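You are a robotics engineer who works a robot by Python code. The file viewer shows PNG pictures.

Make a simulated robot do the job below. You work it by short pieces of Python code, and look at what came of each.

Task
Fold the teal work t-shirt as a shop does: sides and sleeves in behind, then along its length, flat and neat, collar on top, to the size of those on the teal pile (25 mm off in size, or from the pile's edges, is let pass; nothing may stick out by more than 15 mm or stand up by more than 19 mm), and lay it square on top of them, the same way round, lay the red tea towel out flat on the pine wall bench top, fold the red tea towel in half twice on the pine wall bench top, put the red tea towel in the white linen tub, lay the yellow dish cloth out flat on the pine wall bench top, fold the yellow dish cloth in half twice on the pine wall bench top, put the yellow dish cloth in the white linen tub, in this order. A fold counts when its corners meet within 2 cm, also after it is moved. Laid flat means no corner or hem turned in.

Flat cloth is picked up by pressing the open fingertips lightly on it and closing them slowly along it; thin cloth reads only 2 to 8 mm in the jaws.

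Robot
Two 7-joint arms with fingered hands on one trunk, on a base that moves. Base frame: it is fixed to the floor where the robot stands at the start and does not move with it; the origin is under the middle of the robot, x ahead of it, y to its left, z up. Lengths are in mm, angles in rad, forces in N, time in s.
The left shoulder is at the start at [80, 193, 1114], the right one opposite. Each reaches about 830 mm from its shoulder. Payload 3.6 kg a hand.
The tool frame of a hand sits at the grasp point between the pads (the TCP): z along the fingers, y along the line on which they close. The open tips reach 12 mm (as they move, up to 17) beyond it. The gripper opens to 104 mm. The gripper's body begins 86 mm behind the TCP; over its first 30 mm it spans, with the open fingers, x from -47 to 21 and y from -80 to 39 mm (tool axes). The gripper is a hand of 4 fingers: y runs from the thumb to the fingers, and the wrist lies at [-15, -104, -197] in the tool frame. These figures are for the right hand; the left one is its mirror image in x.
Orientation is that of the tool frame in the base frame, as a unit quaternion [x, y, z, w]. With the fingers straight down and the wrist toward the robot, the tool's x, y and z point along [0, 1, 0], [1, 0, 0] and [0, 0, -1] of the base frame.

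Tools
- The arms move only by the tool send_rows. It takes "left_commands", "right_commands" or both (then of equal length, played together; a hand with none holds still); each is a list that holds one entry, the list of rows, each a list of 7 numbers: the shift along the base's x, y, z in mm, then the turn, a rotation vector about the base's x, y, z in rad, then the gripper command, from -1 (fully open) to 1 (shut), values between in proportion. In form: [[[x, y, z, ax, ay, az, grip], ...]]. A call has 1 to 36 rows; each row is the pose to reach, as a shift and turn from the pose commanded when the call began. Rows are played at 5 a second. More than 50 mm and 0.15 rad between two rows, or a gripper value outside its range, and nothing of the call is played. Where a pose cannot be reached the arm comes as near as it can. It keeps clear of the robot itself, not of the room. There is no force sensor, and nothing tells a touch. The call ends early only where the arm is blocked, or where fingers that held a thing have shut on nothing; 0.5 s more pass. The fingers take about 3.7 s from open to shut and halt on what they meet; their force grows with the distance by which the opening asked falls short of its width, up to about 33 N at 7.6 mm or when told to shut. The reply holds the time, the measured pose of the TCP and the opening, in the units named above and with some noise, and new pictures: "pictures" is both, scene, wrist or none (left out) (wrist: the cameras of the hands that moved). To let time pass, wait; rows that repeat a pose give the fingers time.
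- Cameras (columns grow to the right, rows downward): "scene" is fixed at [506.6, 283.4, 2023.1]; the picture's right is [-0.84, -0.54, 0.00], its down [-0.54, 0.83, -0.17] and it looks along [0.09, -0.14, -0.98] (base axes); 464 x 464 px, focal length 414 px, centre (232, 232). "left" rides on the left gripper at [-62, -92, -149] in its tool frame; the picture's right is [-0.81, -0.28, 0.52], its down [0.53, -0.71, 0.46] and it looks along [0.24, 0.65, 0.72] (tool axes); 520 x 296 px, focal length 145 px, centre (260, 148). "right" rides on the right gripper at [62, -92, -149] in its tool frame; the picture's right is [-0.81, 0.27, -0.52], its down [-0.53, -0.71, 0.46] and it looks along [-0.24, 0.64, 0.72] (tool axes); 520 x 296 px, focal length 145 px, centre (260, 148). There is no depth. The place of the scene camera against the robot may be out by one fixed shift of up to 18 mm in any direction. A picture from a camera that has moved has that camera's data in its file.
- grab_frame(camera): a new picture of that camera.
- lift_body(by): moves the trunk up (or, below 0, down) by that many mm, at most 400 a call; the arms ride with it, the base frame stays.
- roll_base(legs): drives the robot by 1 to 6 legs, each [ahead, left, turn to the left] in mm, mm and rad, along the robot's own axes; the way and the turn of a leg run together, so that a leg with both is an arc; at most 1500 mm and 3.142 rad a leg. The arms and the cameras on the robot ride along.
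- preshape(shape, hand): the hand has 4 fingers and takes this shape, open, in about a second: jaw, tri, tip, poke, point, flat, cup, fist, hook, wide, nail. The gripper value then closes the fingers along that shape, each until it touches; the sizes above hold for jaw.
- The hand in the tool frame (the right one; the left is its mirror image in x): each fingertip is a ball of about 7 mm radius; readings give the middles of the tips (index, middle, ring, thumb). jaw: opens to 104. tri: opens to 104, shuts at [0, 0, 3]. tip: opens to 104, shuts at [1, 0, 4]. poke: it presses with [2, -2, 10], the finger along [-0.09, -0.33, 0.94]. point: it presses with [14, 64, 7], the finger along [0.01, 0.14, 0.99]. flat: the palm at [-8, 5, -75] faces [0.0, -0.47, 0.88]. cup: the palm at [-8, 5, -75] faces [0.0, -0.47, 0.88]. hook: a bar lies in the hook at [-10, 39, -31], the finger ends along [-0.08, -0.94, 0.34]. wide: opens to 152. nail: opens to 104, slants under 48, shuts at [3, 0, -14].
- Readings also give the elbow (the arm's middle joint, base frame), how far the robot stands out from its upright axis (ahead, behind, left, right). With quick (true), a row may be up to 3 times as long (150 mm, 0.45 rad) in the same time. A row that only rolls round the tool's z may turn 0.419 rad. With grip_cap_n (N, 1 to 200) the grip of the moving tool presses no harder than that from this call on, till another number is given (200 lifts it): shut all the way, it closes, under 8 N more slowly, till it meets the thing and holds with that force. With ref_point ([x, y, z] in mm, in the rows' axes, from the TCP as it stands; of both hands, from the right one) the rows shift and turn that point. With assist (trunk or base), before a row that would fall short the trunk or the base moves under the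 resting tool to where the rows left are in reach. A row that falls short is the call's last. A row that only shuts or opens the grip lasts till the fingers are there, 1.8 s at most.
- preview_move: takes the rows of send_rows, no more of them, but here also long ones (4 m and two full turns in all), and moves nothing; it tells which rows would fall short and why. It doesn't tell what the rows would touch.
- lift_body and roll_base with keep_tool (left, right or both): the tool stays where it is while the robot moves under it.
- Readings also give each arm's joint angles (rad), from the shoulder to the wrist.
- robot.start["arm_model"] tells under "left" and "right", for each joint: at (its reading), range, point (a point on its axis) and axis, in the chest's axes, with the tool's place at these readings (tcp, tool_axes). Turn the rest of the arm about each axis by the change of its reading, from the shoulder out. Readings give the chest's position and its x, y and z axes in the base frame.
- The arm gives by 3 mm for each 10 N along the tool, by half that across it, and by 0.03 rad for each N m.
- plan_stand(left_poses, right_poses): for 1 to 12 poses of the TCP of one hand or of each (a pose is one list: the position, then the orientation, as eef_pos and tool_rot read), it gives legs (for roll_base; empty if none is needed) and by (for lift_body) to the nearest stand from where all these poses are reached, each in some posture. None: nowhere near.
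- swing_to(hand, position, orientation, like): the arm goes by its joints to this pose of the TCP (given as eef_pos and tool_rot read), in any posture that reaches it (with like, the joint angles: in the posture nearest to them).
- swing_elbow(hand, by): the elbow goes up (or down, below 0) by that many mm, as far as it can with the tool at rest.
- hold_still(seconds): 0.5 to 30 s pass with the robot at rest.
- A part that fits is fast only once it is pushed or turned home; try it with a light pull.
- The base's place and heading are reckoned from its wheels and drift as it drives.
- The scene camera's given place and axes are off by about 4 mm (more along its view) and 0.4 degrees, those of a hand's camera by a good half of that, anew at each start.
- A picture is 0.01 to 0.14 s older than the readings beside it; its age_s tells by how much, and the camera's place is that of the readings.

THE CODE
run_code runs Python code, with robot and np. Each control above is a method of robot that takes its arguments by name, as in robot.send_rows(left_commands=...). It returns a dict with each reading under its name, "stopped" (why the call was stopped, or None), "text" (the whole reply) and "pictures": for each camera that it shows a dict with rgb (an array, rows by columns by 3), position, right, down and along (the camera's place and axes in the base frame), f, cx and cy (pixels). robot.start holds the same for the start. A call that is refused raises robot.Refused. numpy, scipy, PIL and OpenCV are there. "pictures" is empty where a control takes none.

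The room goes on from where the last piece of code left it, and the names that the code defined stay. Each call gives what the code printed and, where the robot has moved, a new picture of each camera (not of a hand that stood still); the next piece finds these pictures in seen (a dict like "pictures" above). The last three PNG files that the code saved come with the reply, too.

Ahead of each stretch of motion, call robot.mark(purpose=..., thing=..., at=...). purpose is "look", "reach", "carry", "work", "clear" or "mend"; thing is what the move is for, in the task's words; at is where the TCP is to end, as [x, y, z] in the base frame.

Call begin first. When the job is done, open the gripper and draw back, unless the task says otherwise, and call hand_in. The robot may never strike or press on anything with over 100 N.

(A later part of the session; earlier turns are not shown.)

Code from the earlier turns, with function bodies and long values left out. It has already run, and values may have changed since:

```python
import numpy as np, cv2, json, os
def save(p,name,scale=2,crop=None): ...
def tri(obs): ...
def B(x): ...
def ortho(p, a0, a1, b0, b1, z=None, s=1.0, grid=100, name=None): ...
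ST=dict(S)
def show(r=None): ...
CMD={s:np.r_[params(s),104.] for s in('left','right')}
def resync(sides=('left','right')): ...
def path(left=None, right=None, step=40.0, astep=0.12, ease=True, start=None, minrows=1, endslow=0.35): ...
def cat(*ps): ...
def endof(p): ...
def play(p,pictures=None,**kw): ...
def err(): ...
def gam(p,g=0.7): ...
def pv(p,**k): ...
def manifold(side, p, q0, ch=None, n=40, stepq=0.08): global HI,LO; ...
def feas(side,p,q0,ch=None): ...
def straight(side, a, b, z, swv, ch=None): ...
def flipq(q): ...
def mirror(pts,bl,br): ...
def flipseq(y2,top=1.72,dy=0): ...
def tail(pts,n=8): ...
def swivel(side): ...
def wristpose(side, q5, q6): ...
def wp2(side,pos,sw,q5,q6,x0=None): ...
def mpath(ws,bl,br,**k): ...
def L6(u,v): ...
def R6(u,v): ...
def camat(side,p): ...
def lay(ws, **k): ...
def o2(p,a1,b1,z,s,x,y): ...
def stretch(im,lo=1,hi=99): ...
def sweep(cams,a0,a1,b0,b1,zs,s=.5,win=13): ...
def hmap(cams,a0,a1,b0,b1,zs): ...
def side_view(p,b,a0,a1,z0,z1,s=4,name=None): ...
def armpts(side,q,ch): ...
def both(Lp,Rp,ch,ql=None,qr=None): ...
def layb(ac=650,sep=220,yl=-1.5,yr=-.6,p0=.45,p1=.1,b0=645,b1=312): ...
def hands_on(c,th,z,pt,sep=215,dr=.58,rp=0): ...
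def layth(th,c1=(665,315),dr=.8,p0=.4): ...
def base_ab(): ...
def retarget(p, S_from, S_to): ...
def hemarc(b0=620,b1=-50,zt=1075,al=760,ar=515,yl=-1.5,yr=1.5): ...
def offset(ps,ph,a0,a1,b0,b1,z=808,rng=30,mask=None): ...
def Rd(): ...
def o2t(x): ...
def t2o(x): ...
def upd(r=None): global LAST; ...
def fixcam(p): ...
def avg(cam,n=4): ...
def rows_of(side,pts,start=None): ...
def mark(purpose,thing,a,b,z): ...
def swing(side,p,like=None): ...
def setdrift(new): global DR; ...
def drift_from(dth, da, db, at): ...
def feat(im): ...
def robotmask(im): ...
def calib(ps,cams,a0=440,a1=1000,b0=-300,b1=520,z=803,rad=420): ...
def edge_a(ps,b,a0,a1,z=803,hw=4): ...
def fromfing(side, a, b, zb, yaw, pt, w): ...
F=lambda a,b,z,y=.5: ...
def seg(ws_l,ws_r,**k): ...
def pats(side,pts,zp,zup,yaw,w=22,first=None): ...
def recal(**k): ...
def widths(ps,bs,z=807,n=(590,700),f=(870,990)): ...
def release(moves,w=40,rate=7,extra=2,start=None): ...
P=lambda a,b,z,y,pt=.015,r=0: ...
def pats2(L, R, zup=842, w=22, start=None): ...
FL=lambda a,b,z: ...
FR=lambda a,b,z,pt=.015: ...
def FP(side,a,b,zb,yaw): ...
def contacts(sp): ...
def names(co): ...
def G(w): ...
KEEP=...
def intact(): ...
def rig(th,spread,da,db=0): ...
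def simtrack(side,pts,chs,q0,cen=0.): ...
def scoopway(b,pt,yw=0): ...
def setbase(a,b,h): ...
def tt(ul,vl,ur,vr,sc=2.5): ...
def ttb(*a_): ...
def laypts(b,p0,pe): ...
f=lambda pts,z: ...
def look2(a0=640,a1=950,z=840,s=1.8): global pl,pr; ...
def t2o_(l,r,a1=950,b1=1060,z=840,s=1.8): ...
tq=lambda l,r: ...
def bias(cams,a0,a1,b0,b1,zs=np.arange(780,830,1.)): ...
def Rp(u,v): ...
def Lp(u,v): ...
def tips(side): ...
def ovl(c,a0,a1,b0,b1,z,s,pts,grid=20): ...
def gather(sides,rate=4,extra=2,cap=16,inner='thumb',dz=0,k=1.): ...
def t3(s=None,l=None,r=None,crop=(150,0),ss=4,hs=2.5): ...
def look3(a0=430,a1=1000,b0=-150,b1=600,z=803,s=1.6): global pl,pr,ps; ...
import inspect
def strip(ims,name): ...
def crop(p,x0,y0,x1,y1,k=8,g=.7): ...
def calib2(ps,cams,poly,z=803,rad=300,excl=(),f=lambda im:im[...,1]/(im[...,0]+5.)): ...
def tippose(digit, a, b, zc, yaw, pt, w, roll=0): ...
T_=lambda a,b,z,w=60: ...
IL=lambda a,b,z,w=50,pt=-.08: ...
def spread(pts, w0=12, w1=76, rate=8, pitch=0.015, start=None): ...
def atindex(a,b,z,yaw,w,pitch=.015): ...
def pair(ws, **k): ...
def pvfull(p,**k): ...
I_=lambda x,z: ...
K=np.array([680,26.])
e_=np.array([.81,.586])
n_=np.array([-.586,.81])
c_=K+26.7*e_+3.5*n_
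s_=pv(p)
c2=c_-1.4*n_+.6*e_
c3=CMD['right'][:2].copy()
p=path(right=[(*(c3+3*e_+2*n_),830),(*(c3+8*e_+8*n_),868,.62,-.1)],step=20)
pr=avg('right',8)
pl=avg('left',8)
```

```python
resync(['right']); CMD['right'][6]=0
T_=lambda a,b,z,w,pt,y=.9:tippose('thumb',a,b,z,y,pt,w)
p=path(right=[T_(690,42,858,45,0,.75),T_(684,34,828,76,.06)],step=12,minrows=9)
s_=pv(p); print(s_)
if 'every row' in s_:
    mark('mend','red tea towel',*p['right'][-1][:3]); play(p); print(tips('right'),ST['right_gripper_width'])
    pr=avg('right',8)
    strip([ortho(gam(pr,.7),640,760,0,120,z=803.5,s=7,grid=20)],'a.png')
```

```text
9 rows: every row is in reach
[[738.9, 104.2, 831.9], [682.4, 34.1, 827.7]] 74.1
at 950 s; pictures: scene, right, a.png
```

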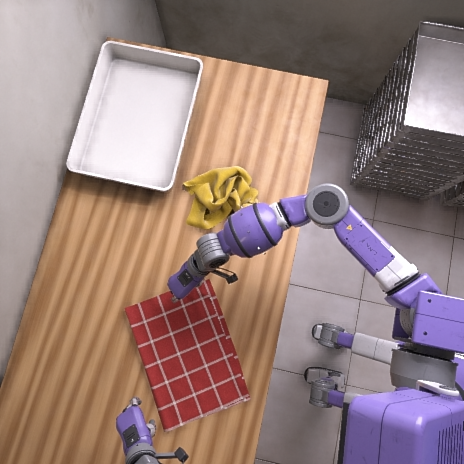

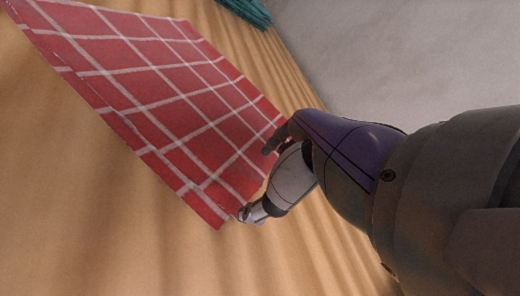

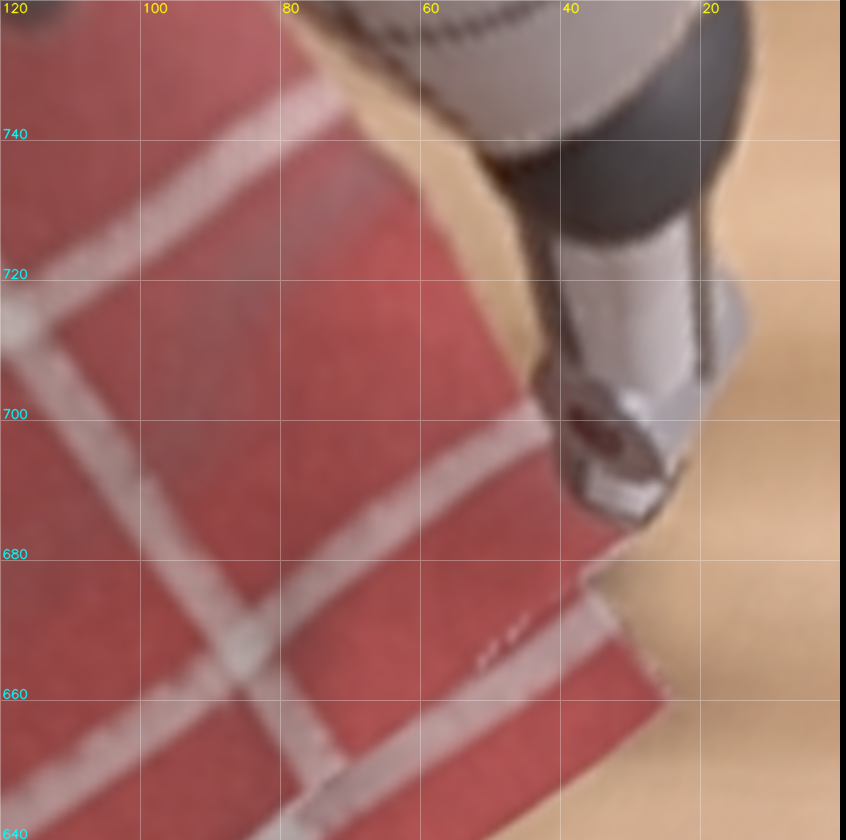

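```python
p1=path(right=[T_(685.8,33.7,807.6,76,.06)],step=12)
p2=path(right=[T_(703,43.5,807.6,60,.068),T_(720,55,807.6,44,.078)],start=endof(p1),step=4.5,ease=False)
mark('mend','red tea towel',*p2['right'][-1][:3]); play(p1); print(tips('right')); play(p2); print(tips('right'),ST['right_gripper_width'])
pl=avg('left',8);pr=avg('right',8)
strip([crop(pl,300,20,420,100,8),crop(pr,180,130,290,240,6)],'c.png')
strip([ortho(gam(pr,.7),640,800,0,160,z=803.5,s=5,grid=20)],'a.png')
```

```text
[[740.9, 104.2, 812.4], [684.4, 34.1, 808.2]]
[[755.3, 100.1, 811.0], [722.0, 58.9, 808.7]] 39.0
at 953 s; pictures: scene, right, c.png, a.png
```

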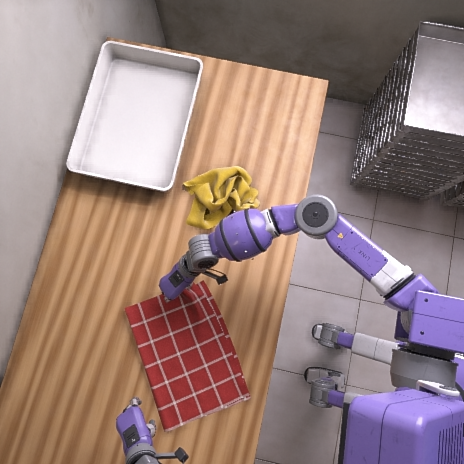

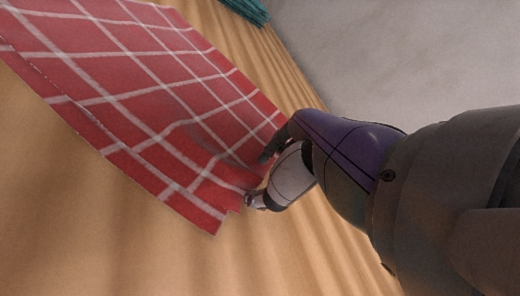

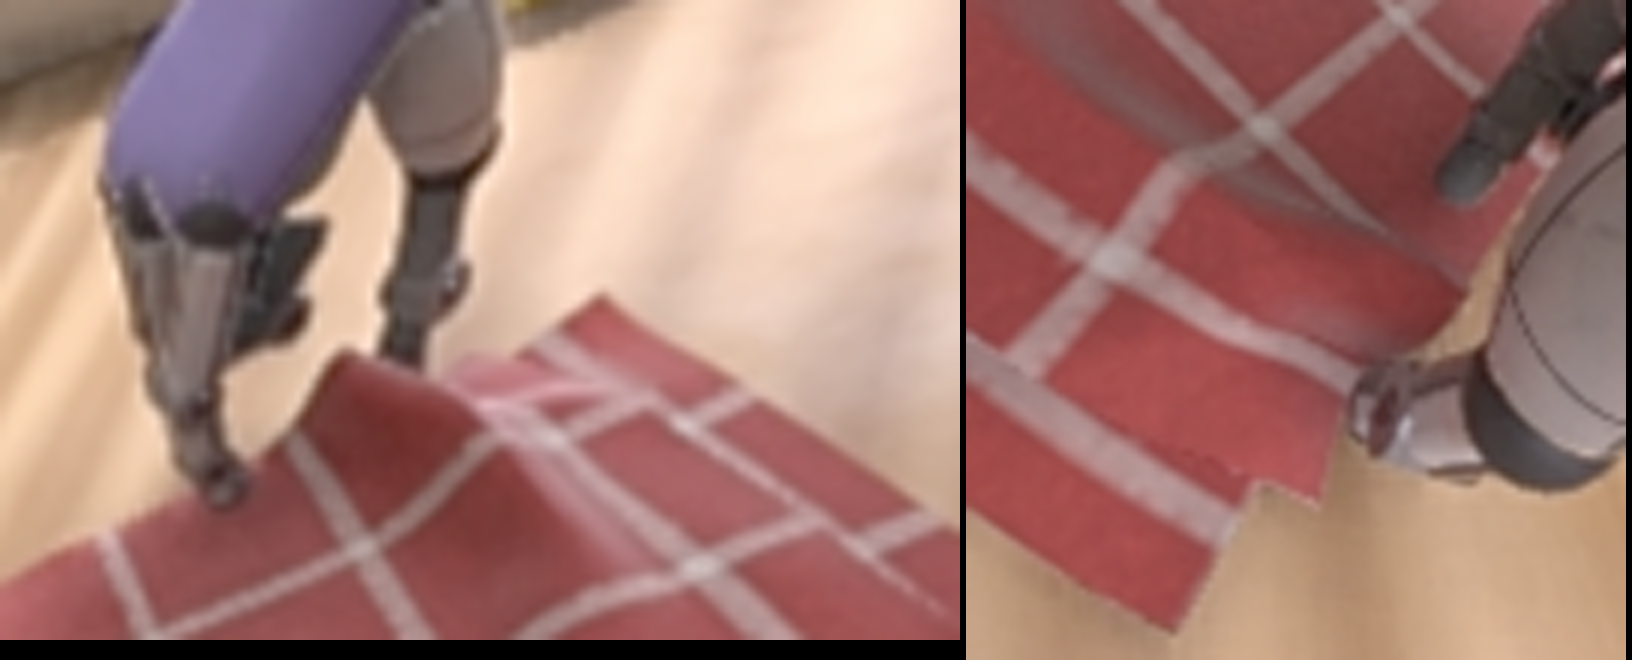

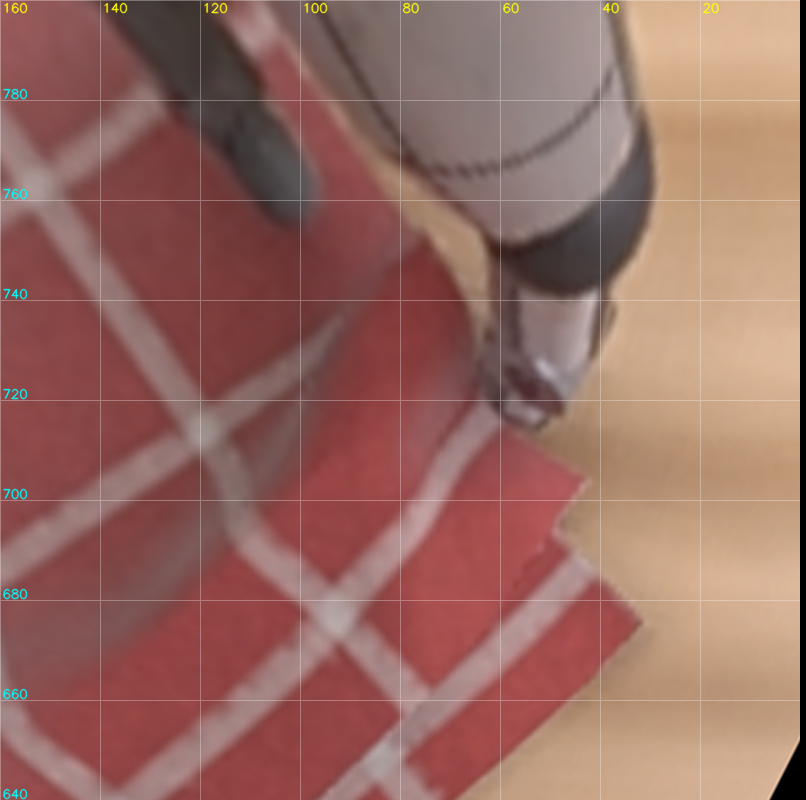

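```python
def T2(l,r):
    x_,e__=tri([(pl,*l),(pr,*r)]);return B(x_).round(1).tolist(),e__
print('apex',T2((343.1,63.75),(263.7,178.3)))
print('top corner',T2((358.1,64.75),(239,213.8)))
print('low corner',T2((300+603/8,20+292/8),(180+(1176-966)/6,130+633/6)))
print('cross',T2((300+362/8,20+548/8),(180+(1262-966)/6,130+128/6)))
print('cross2',T2((300+555/8,20+440/8),(180+(1112-966)/6,130+258/6)))
print(B(pr['position']),B(pl['position']))
strip([crop(pr,225,160,285,225,14)],'c.png')
```

```text
apex ([731.6, 69.7, 826.5], [1.9, 1.9])
top corner ([707.7, 43.2, 795.7], [0.6, 0.6])
low corner ([676.6, 31.6, 800.6], [0.1, 0.1])
cross ([714.8, 121.3, 800.0], [0.3, 0.3])
cross2 ([675.7, 92.6, 805.0], [0.3, 0.3])
[625.7  35.  955.7] [ 619.2  404.4 1078.6]
at 953 s; pictures: c.png
```

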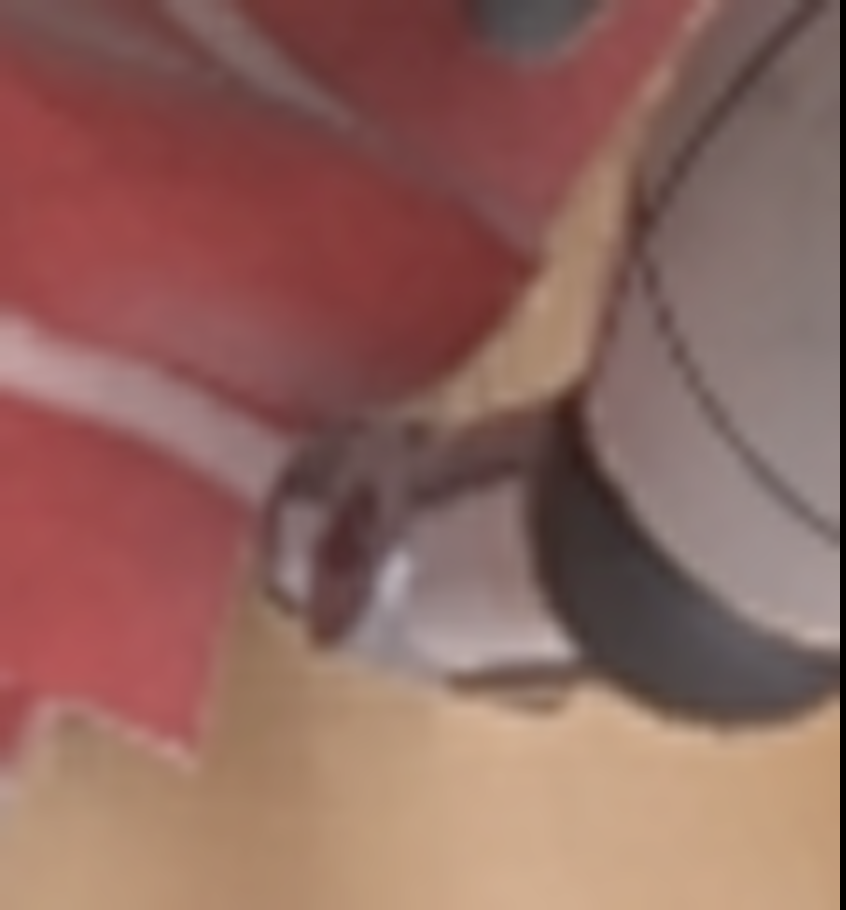

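```python
TL=lambda a,b,z,y=-.85,pt=.4,w=20:tippose('thumb',a,b,z,y,pt,w)
p=path(right=[T_(714,52,826,46,.1),T_(690,35,836,44,.15)],left=[(690,280,905,-.8,.25,0,30),TL(598,122,835)],step=34)
q=path(right=[T_(684,33,807.5,44,.15),T_(660,18,807.5,44,.15)],left=[TL(600,118,808.5),TL(600,118,808.5)],start=endof(p))
s_=pv(cat(p,q)); print(s_)
if 'every row' in s_:
    mark('mend','red tea towel',*p['left'][-1][:3]); play(p); show(); print(tips('left'),tips('right'))
    pl=avg('left',8);pr=avg('right',8)
    strip([ortho(gam(c,.7),560,780,-10,170,z=803.5,s=4,grid=20) for c in (pr,pl)],'a.png'); save(gam(pl,.8),'l.png',2.5)
```

```text
14 rows: every row is in reach
left abz [607.6 110.  845. ] w 20.0 y [0.61, -0.69, 0.39] z [0.26, -0.29, -0.92] q [1.71, 0.47, -1.63, 1.87, 0.31, -0.68, 1.04] elb [ 434.7  527.5 1031. ]
right abz [708.1  57.8 843. ] w 43.4 y [0.61, 0.77, 0.15] z [0.1, 0.11, -0.99] q [1.92, 0.87, -1.7, 1.47, 1.84, -0.56, -0.5] elb [ 396.4 -195.7 1101. ]
base ab [ 94.9 213.1] head 0.017 chest [ 153.7  213.8 1152.7] travel [-376.0, 160.0] t 955.7 stopped None
[[618.8, 97.8, 847.8], [598.2, 121.2, 835.2]] [[726.3, 81.0, 843.9], [690.3, 34.9, 834.6]]
at 956 s; pictures: scene, right, left, a.png, l.png
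```

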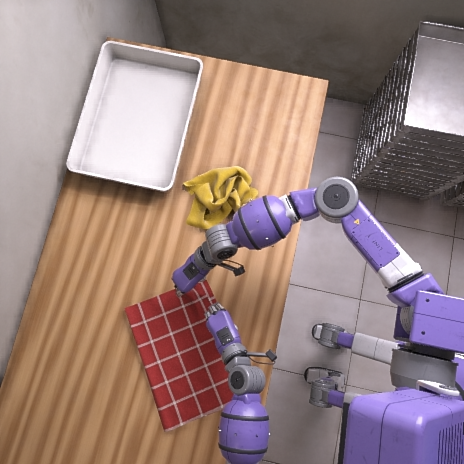

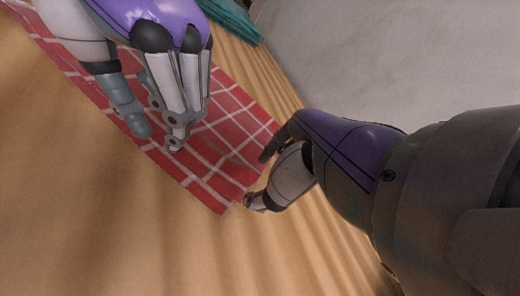

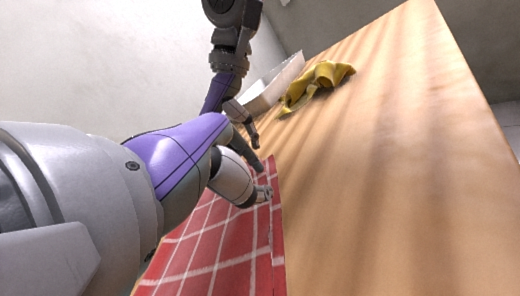

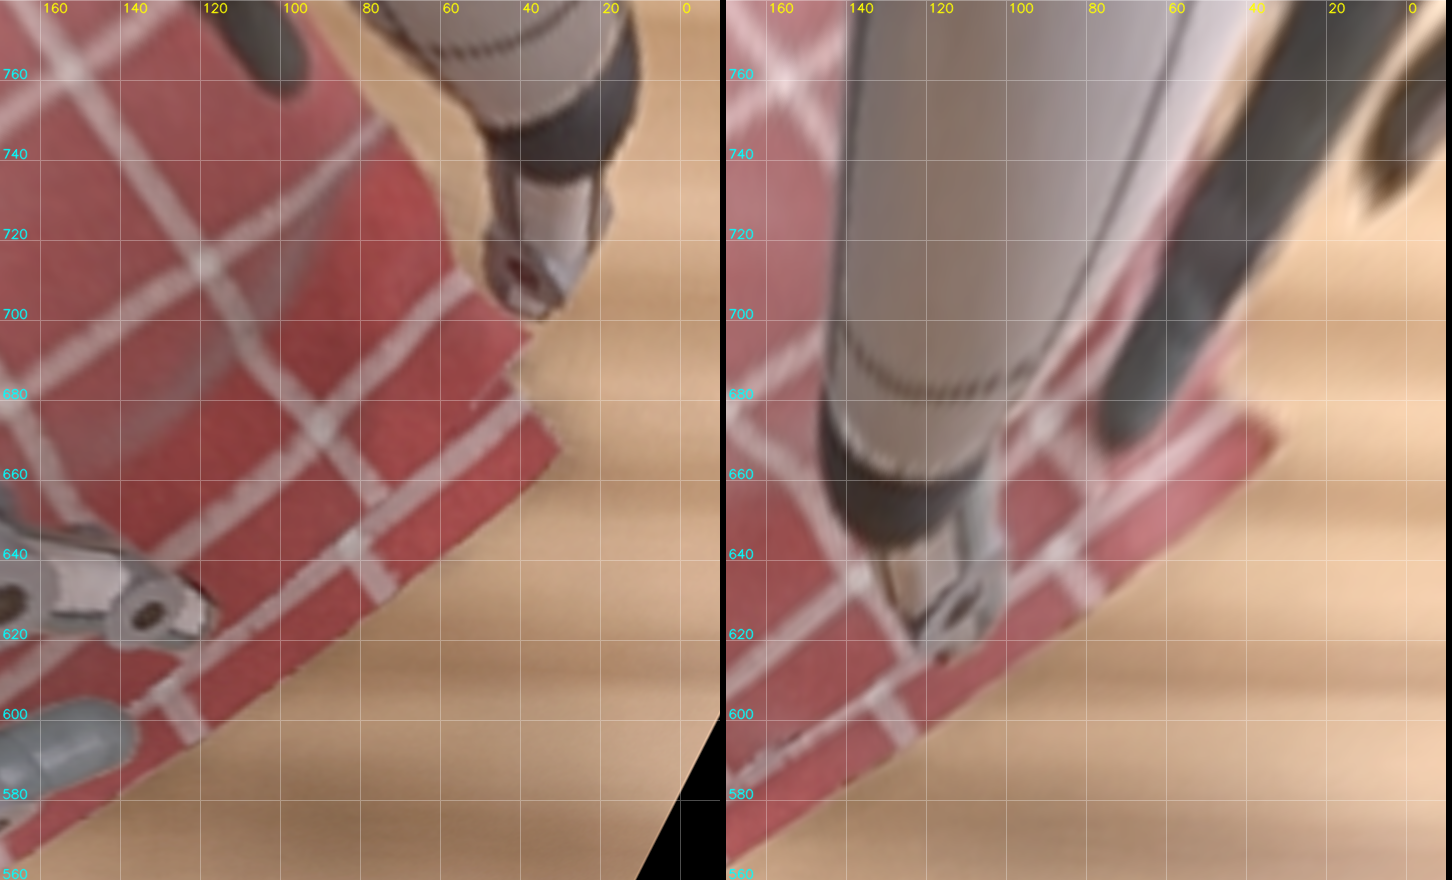

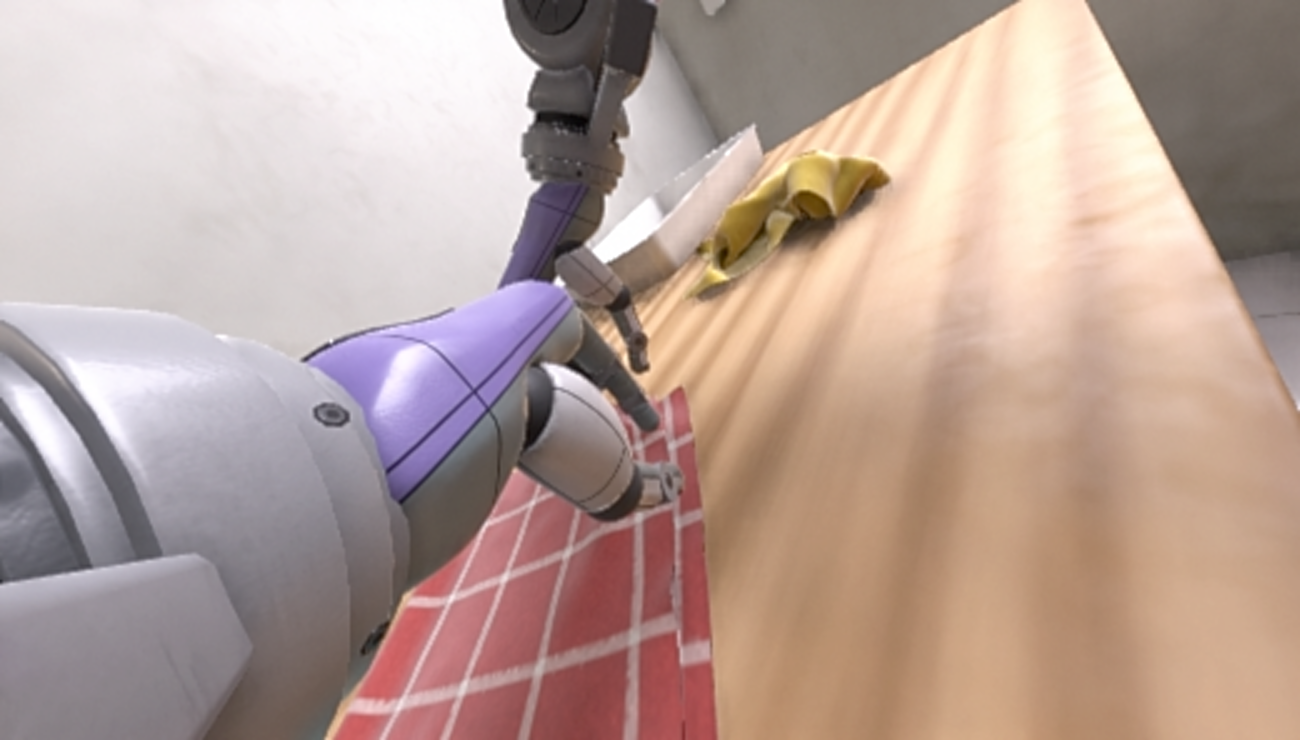

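```python
p=path(right=[T_(696.3,43.3,822,44,.15),T_(696.3,43.3,806.6,44,.15)],left=[TL(626,83,826,w=12),TL(629,78,807.8,w=12)],step=18)
q=path(right=[T_(684,33.3,806.6,44,.15),T_(670,22.5,806.6,44,.15)],left=[{},{}],start=endof(p),step=5,ease=False)
s_=pv(cat(p,q)); print(s_)
if 'every row' in s_:
    mark('mend','red tea towel',*q['right'][-1][:3]); play(p); print(tips('left'),tips('right')); play(q); print(tips('left'),tips('right'))
    pl=avg('left',8);pr=avg('right',8);ps=avg('scene',6)
    strip([ortho(gam(pr,.7),600,780,-10,170,z=803.5,s=4,grid=20),ortho(gam(ps,.8),440,900,0,500,z=805,s=1.5,grid=50)],'a.png'); save(gam(pr,.8),'r.png',2.5)
```

```text
13 rows: every row is in reach
[[642.7, 59.3, 819.0], [628.9, 76.7, 810.7]] [[733.0, 88.5, 818.0], [696.9, 42.5, 808.9]]
[[643.4, 58.5, 820.6], [627.8, 77.9, 811.1]] [[707.6, 69.1, 818.2], [671.4, 23.2, 808.7]]
at 959 s; pictures: scene, right, left, a.png, r.png
```

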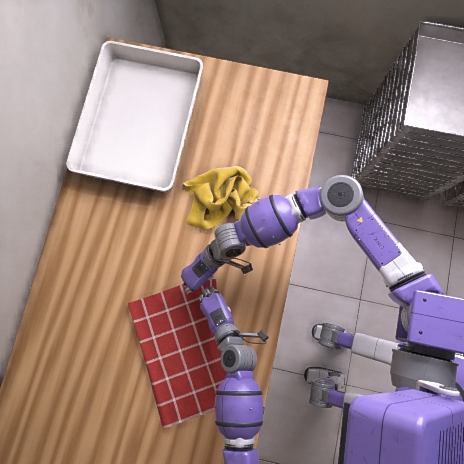

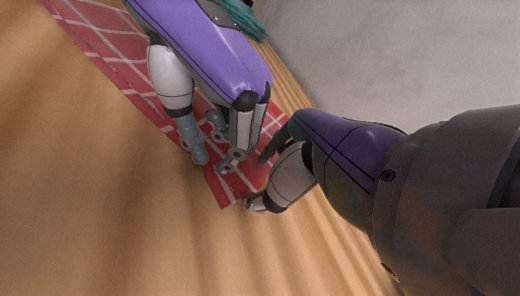

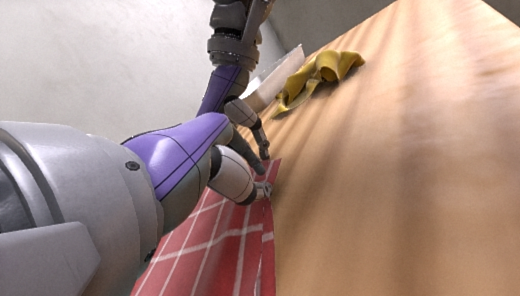

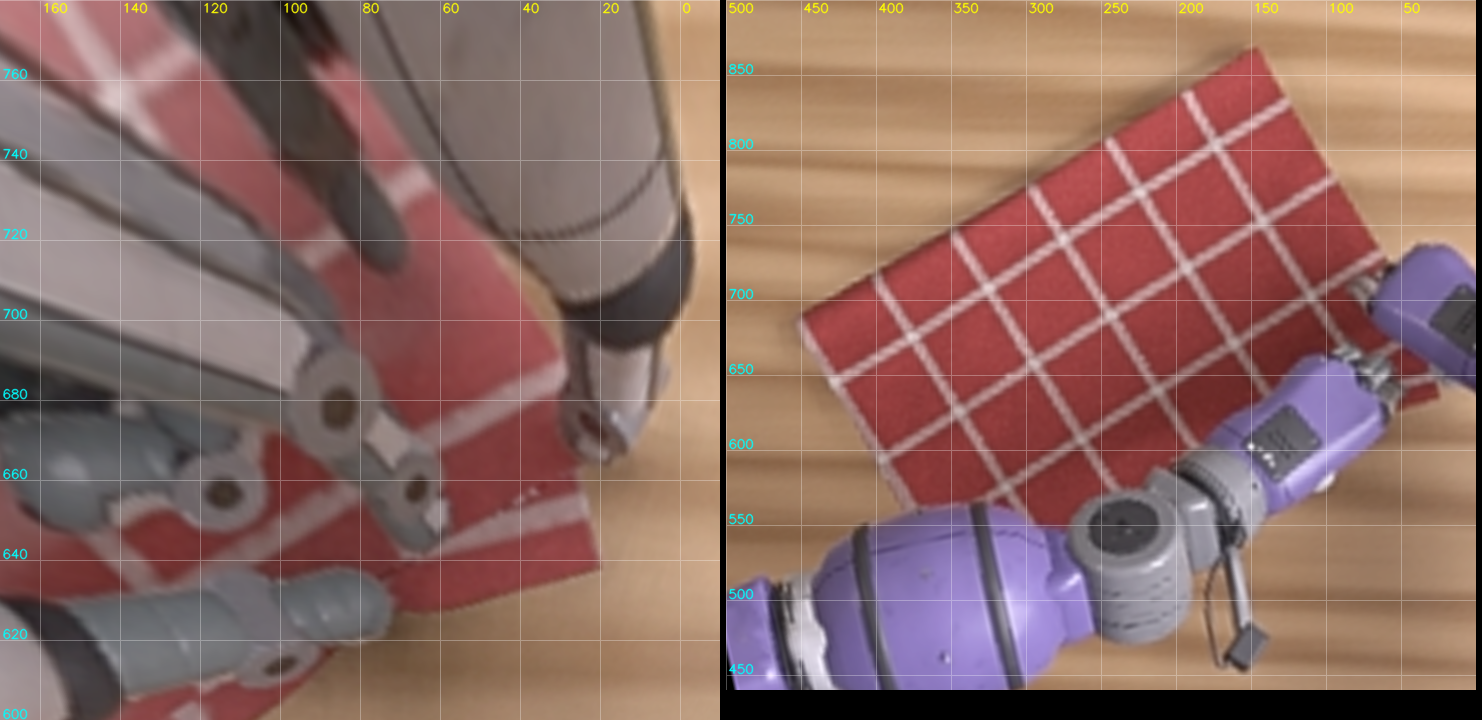

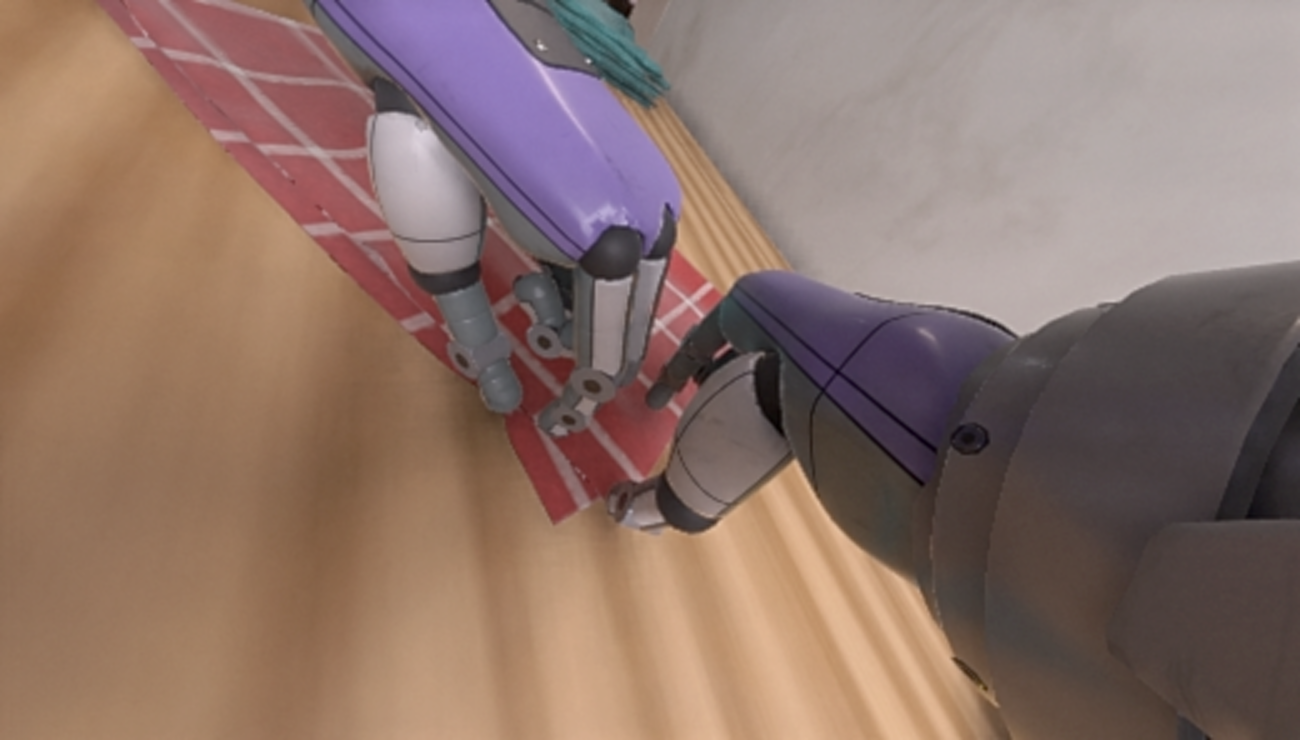

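```python
print(intact()); show(); print(tips('left'),tips('right'))
pl=avg('left',8);pr=avg('right',8)
strip([crop(pr,180,130,280,220,9),crop(pl,235,130,305,260,6)],'c.png')
```

```text
OVERWRITTEN ['PT']
False
left abz [635.8  69.1 818.9] w 14.6 y [0.61, -0.69, 0.39] z [0.26, -0.3, -0.92] q [1.67, 0.31, -1.63, 1.63, 0.31, -0.6, 1.01] elb [ 444.2  478.8 1015. ]
right abz [689.3  46.  817.2] w 44.7 y [0.62, 0.77, 0.15] z [0.09, 0.12, -0.99] q [1.87, 0.92, -1.71, 1.52, 1.84, -0.5, -0.53] elb [ 382.3 -206.7 1091. ]
base ab [ 95.1 213.1] head 0.017 chest [ 153.1  214.  1152.6] travel [-376.0, 160.0] t 959.3 stopped None
[[643.4, 58.5, 820.6], [627.8, 77.9, 811.1]] [[707.6, 69.1, 818.2], [671.4, 23.2, 808.7]]
at 959 s; pictures: c.png
```

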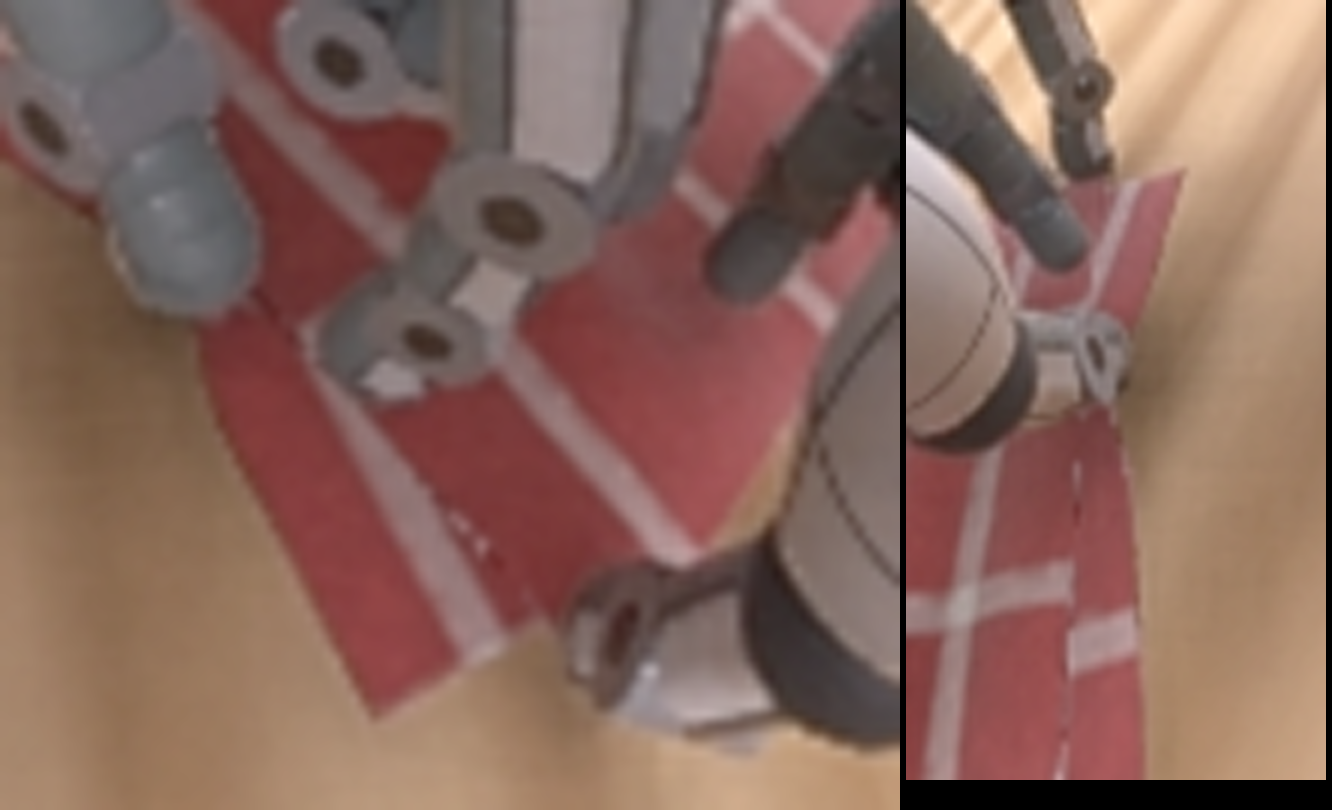

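```python
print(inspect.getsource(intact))
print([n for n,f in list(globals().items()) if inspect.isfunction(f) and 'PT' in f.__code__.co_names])
q=path(right=[T_(686,14,806.6,44,.15),T_(718,2,806.6,44,.15)],step=7,ease=False)
s_=pv(q); print(s_)
if 'every row' in s_:
    mark('mend','red tea towel',*q['right'][-1][:3]); play(q); print(tips('left'),tips('right'))
    pl=avg('left',6);pr=avg('right',6);ps=avg('scene',6)
    strip([ortho(gam(pr,.7),600,780,-30,150,z=803.5,s=4,grid=20),ortho(gam(ps,.8),440,920,-20,500,z=805,s=1.5,grid=50)],'a.png'); save(gam(pr,.8),'r.png',2.5)
```

```text
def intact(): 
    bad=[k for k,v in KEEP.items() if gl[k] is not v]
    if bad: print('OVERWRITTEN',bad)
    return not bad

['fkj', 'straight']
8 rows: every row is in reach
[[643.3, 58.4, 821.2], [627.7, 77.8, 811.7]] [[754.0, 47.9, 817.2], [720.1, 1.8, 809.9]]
at 961 s; pictures: scene, right, a.png, r.png
```

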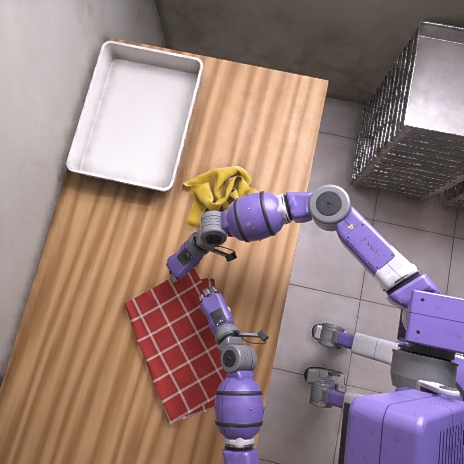

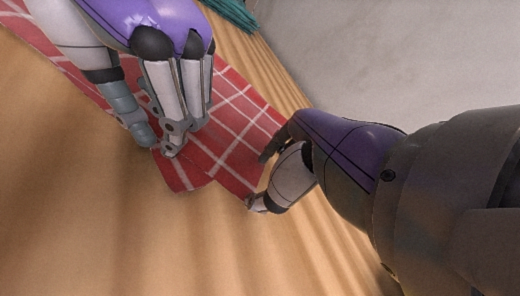

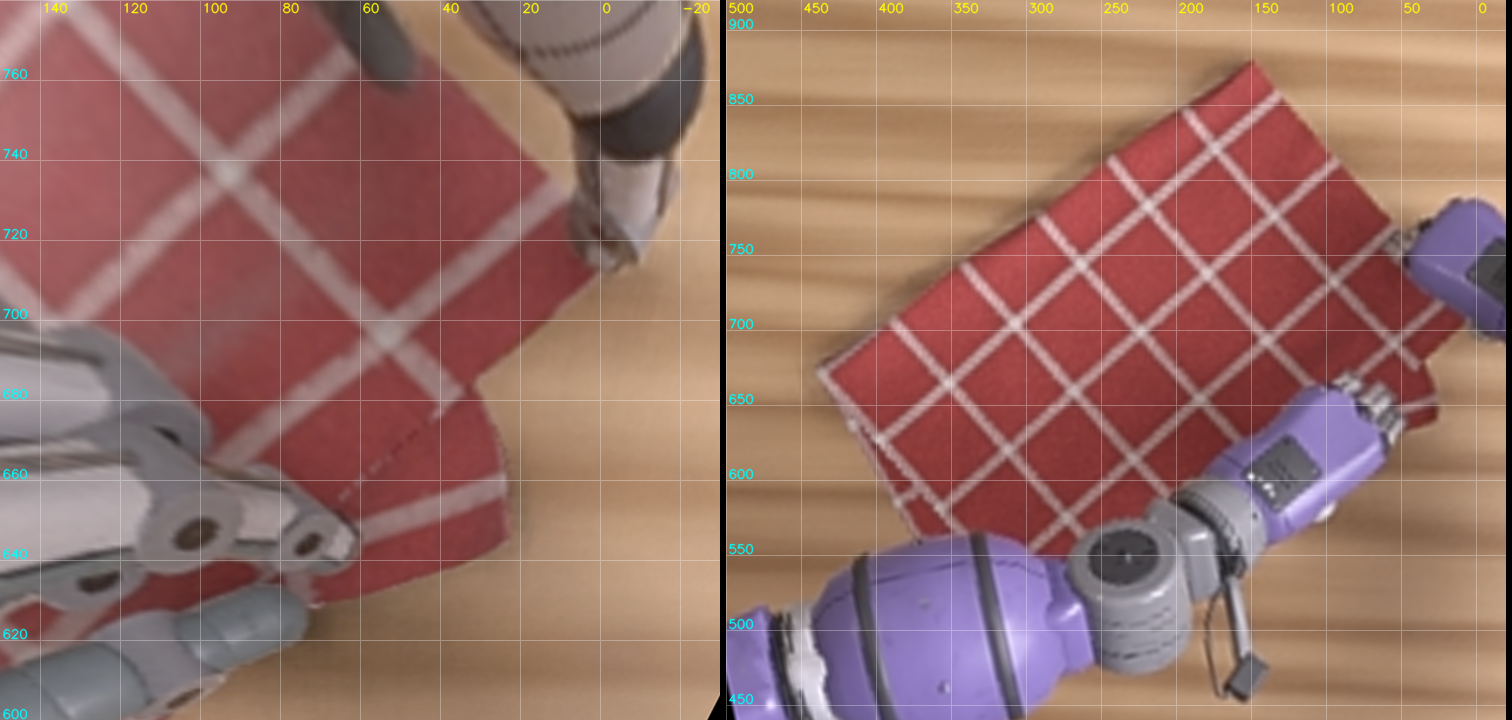

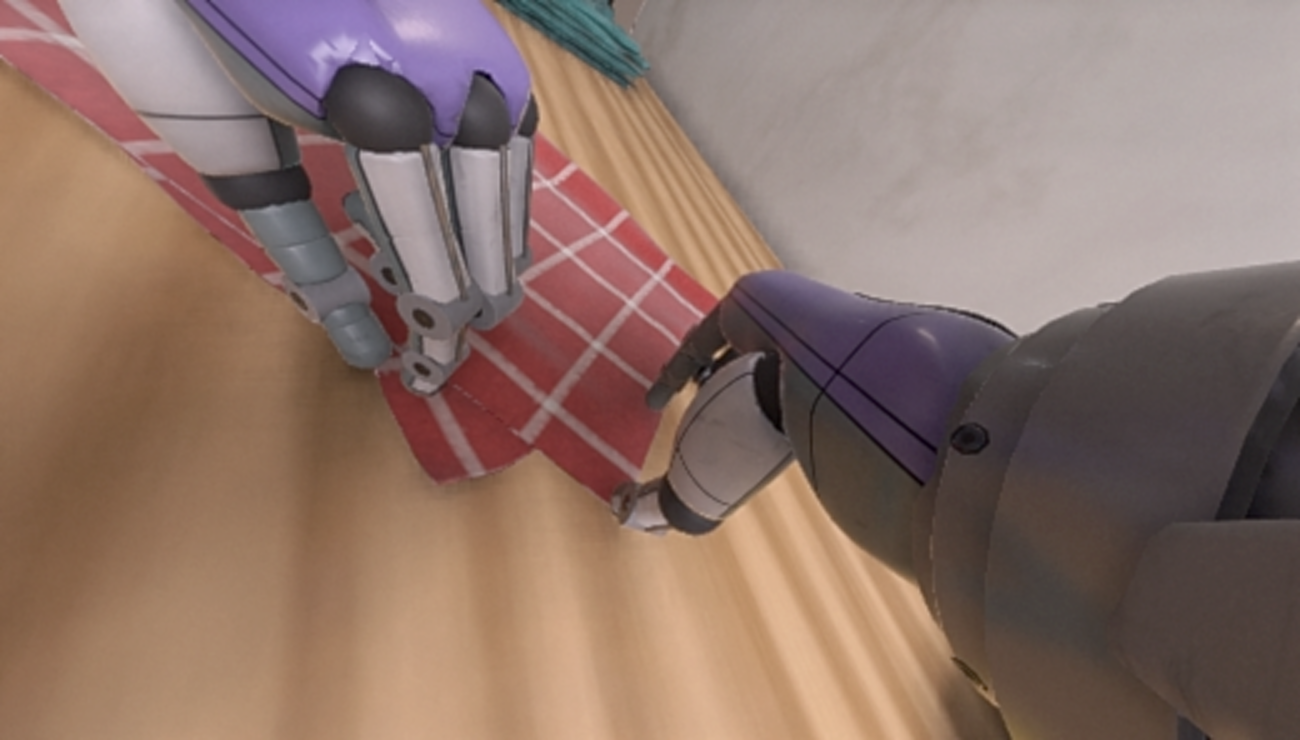

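```python
PT=KEEP['PT']; print(intact())
IL2=lambda a,b,z,y=-.3,pt=-.15,w=30:tippose('index',a,b,z,y,pt,w)
p=path(left=[TL(622,84,835,w=12),(560,200,880,-.6,.15,0,24),IL2(490,300,875)],right=[T_(716,4,830,44,.15),T_(690,12,850,36,.2),T_(655,25,850,30,.25)],step=36)
q=path(left=[IL2(470,290,808),IL2(470,335,808)],right=[T_(655,25,808,30,.25),{}],start=endof(p))
s_=pv(cat(p,q)); print(s_)
if 'every row' in s_:
    mark('mend','red tea towel',*p['left'][-1][:3]); play(p); show(); look3(420,950,-30,520,s=1.8)
```

```text
True
16 rows: every row is in reach
left abz [469.9 305.9 882. ] w 27.6 y [0.95, -0.29, -0.15] z [-0.14, 0.04, -0.99] q [1.91, 0.88, -1.6, 2.48, 0.88, -1.44, 1.34] elb [ 382.3  631.3 1101. ]
right abz [667.9  41.6 858.1] w 29.9 y [0.6, 0.76, 0.25] z [0.16, 0.19, -0.97] q [1.9, 1.06, -1.69, 1.69, 1.86, -0.45, -0.53] elb [ 351.8 -234.1 1105. ]
base ab [ 95.  213.2] head 0.017 chest [ 153.6  213.9 1152.8] travel [-376.0, 160.0] t 964.0 stopped None
at 964 s; pictures: scene, right, left, l.png, r.png, o.png
```

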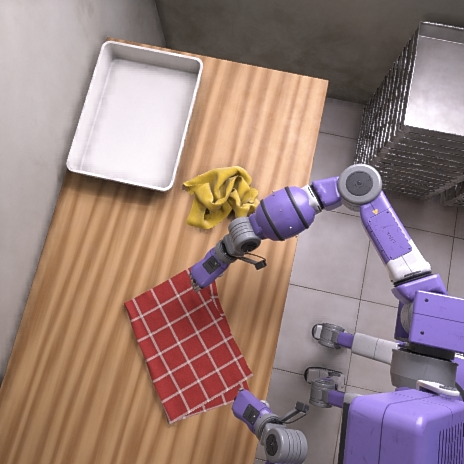

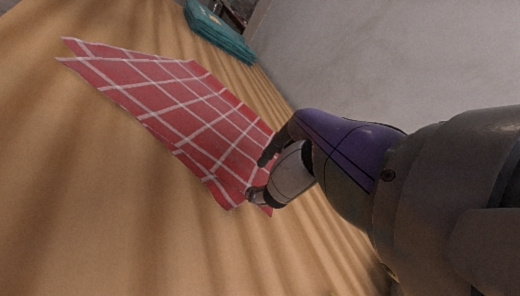

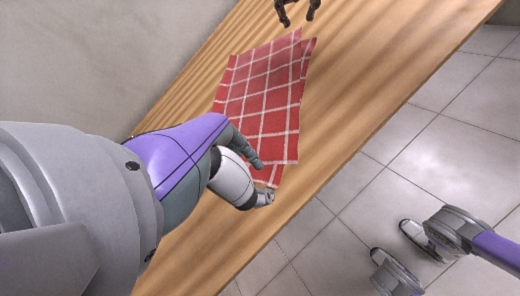

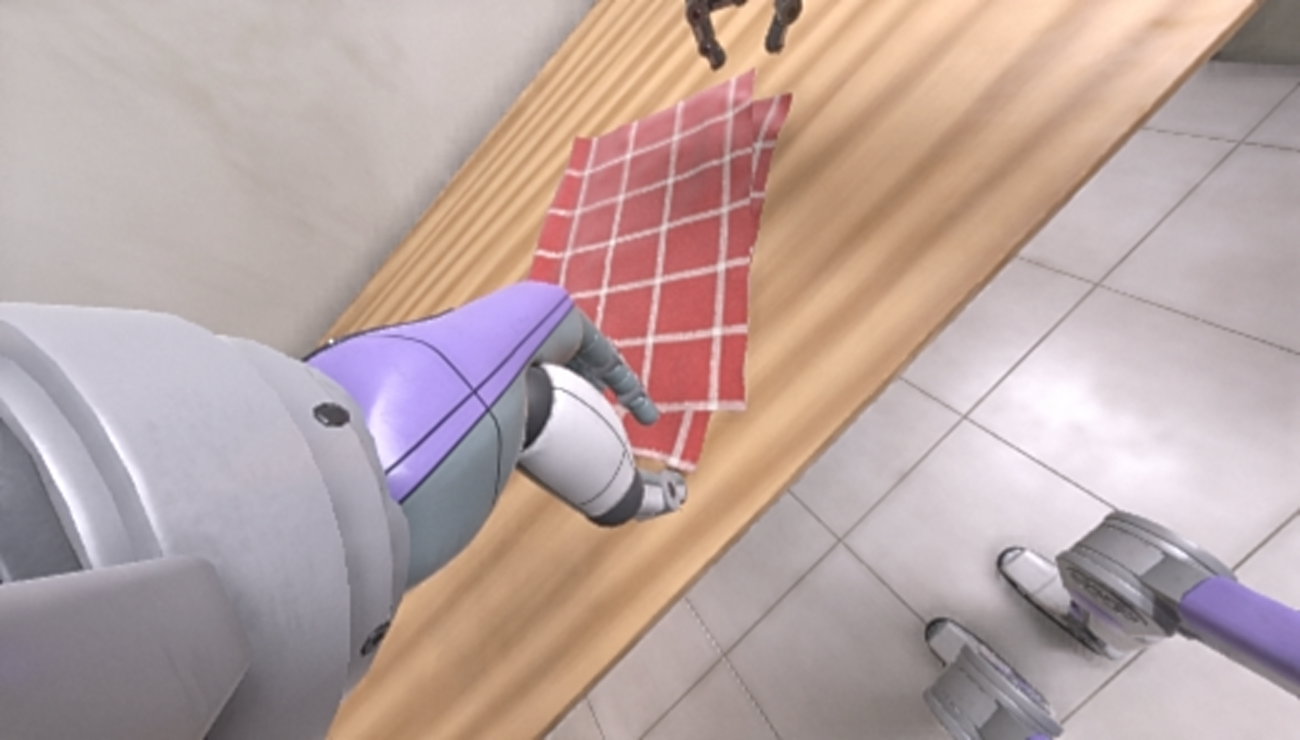

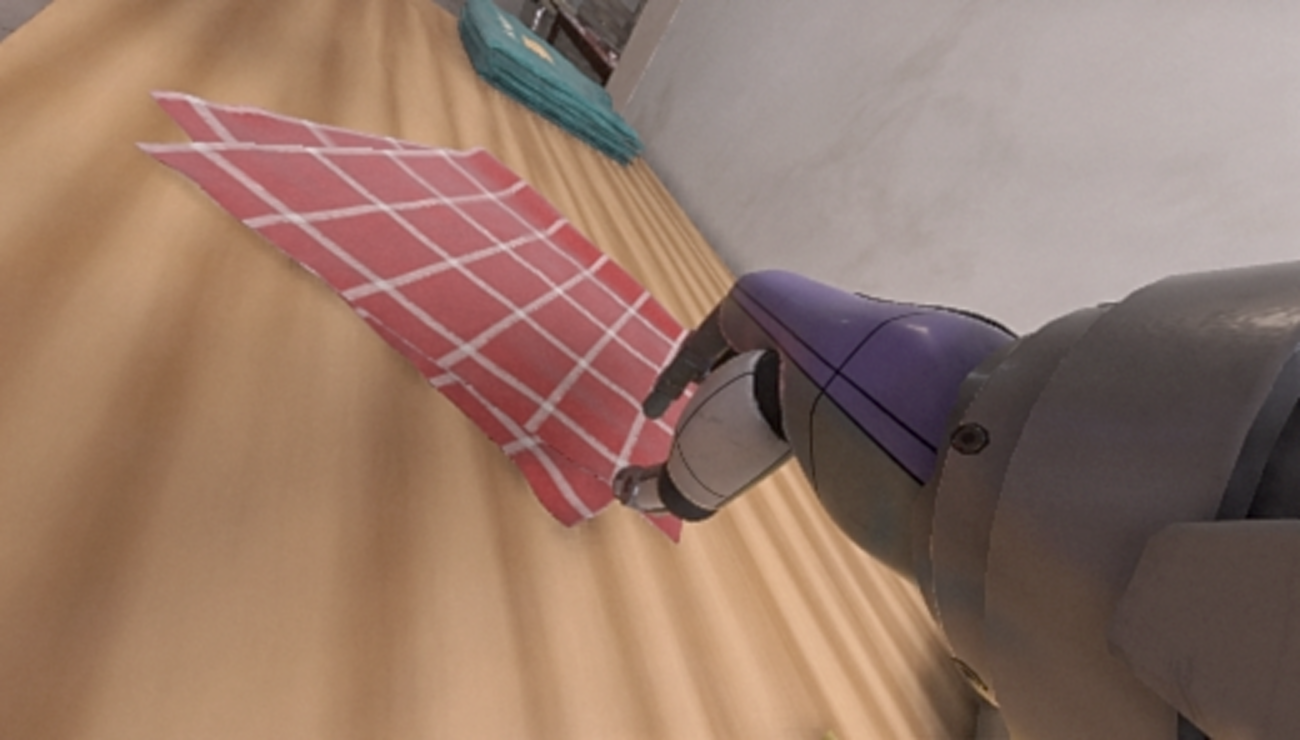

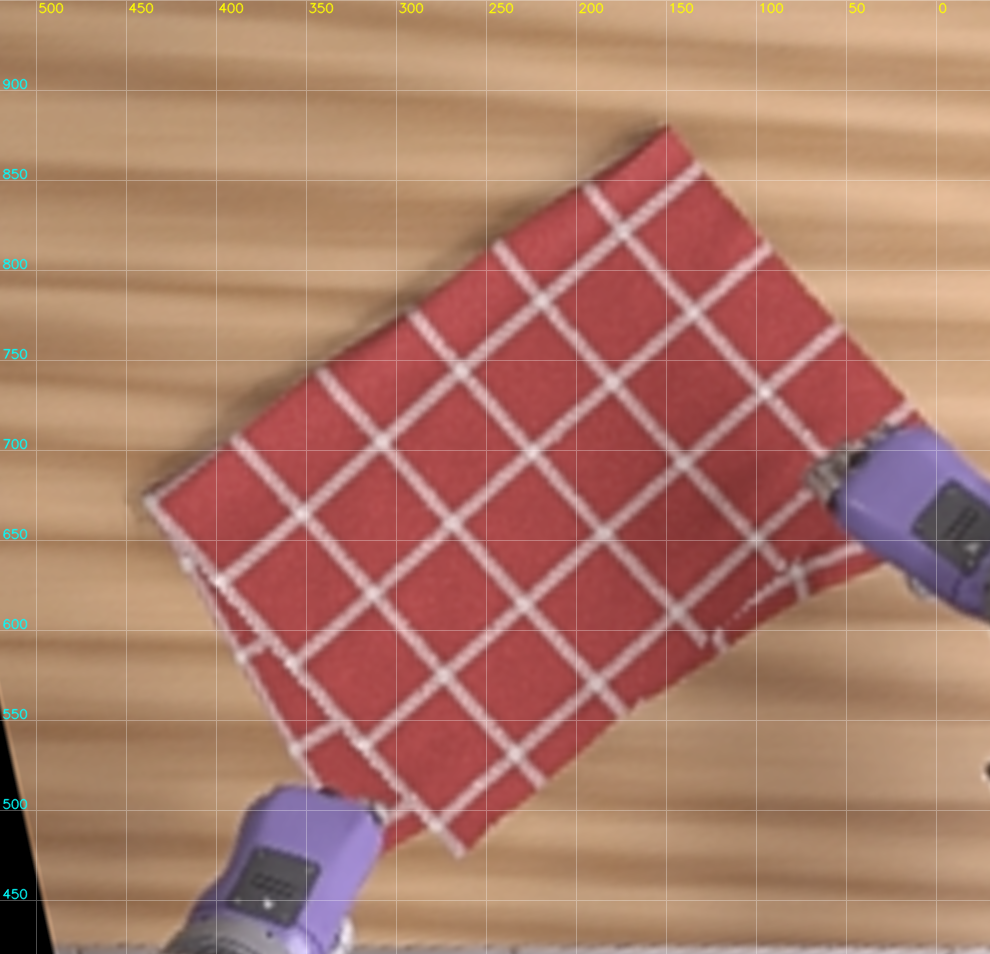

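```python
pl=avg('left',8);pr=avg('right',8)
strip([ortho(gam(pl,.7),440,580,210,370,z=803.5,s=4.5,grid=20),ortho(gam(pr,.7),600,740,-20,140,z=803.5,s=4.5,grid=20)],'a.png')
strip([ortho(gam(pl,.7),440,900,-30,470,z=803.5,s=1.7,grid=50)],'b.png')
```

```text
at 964 s; pictures: a.png, b.png
```

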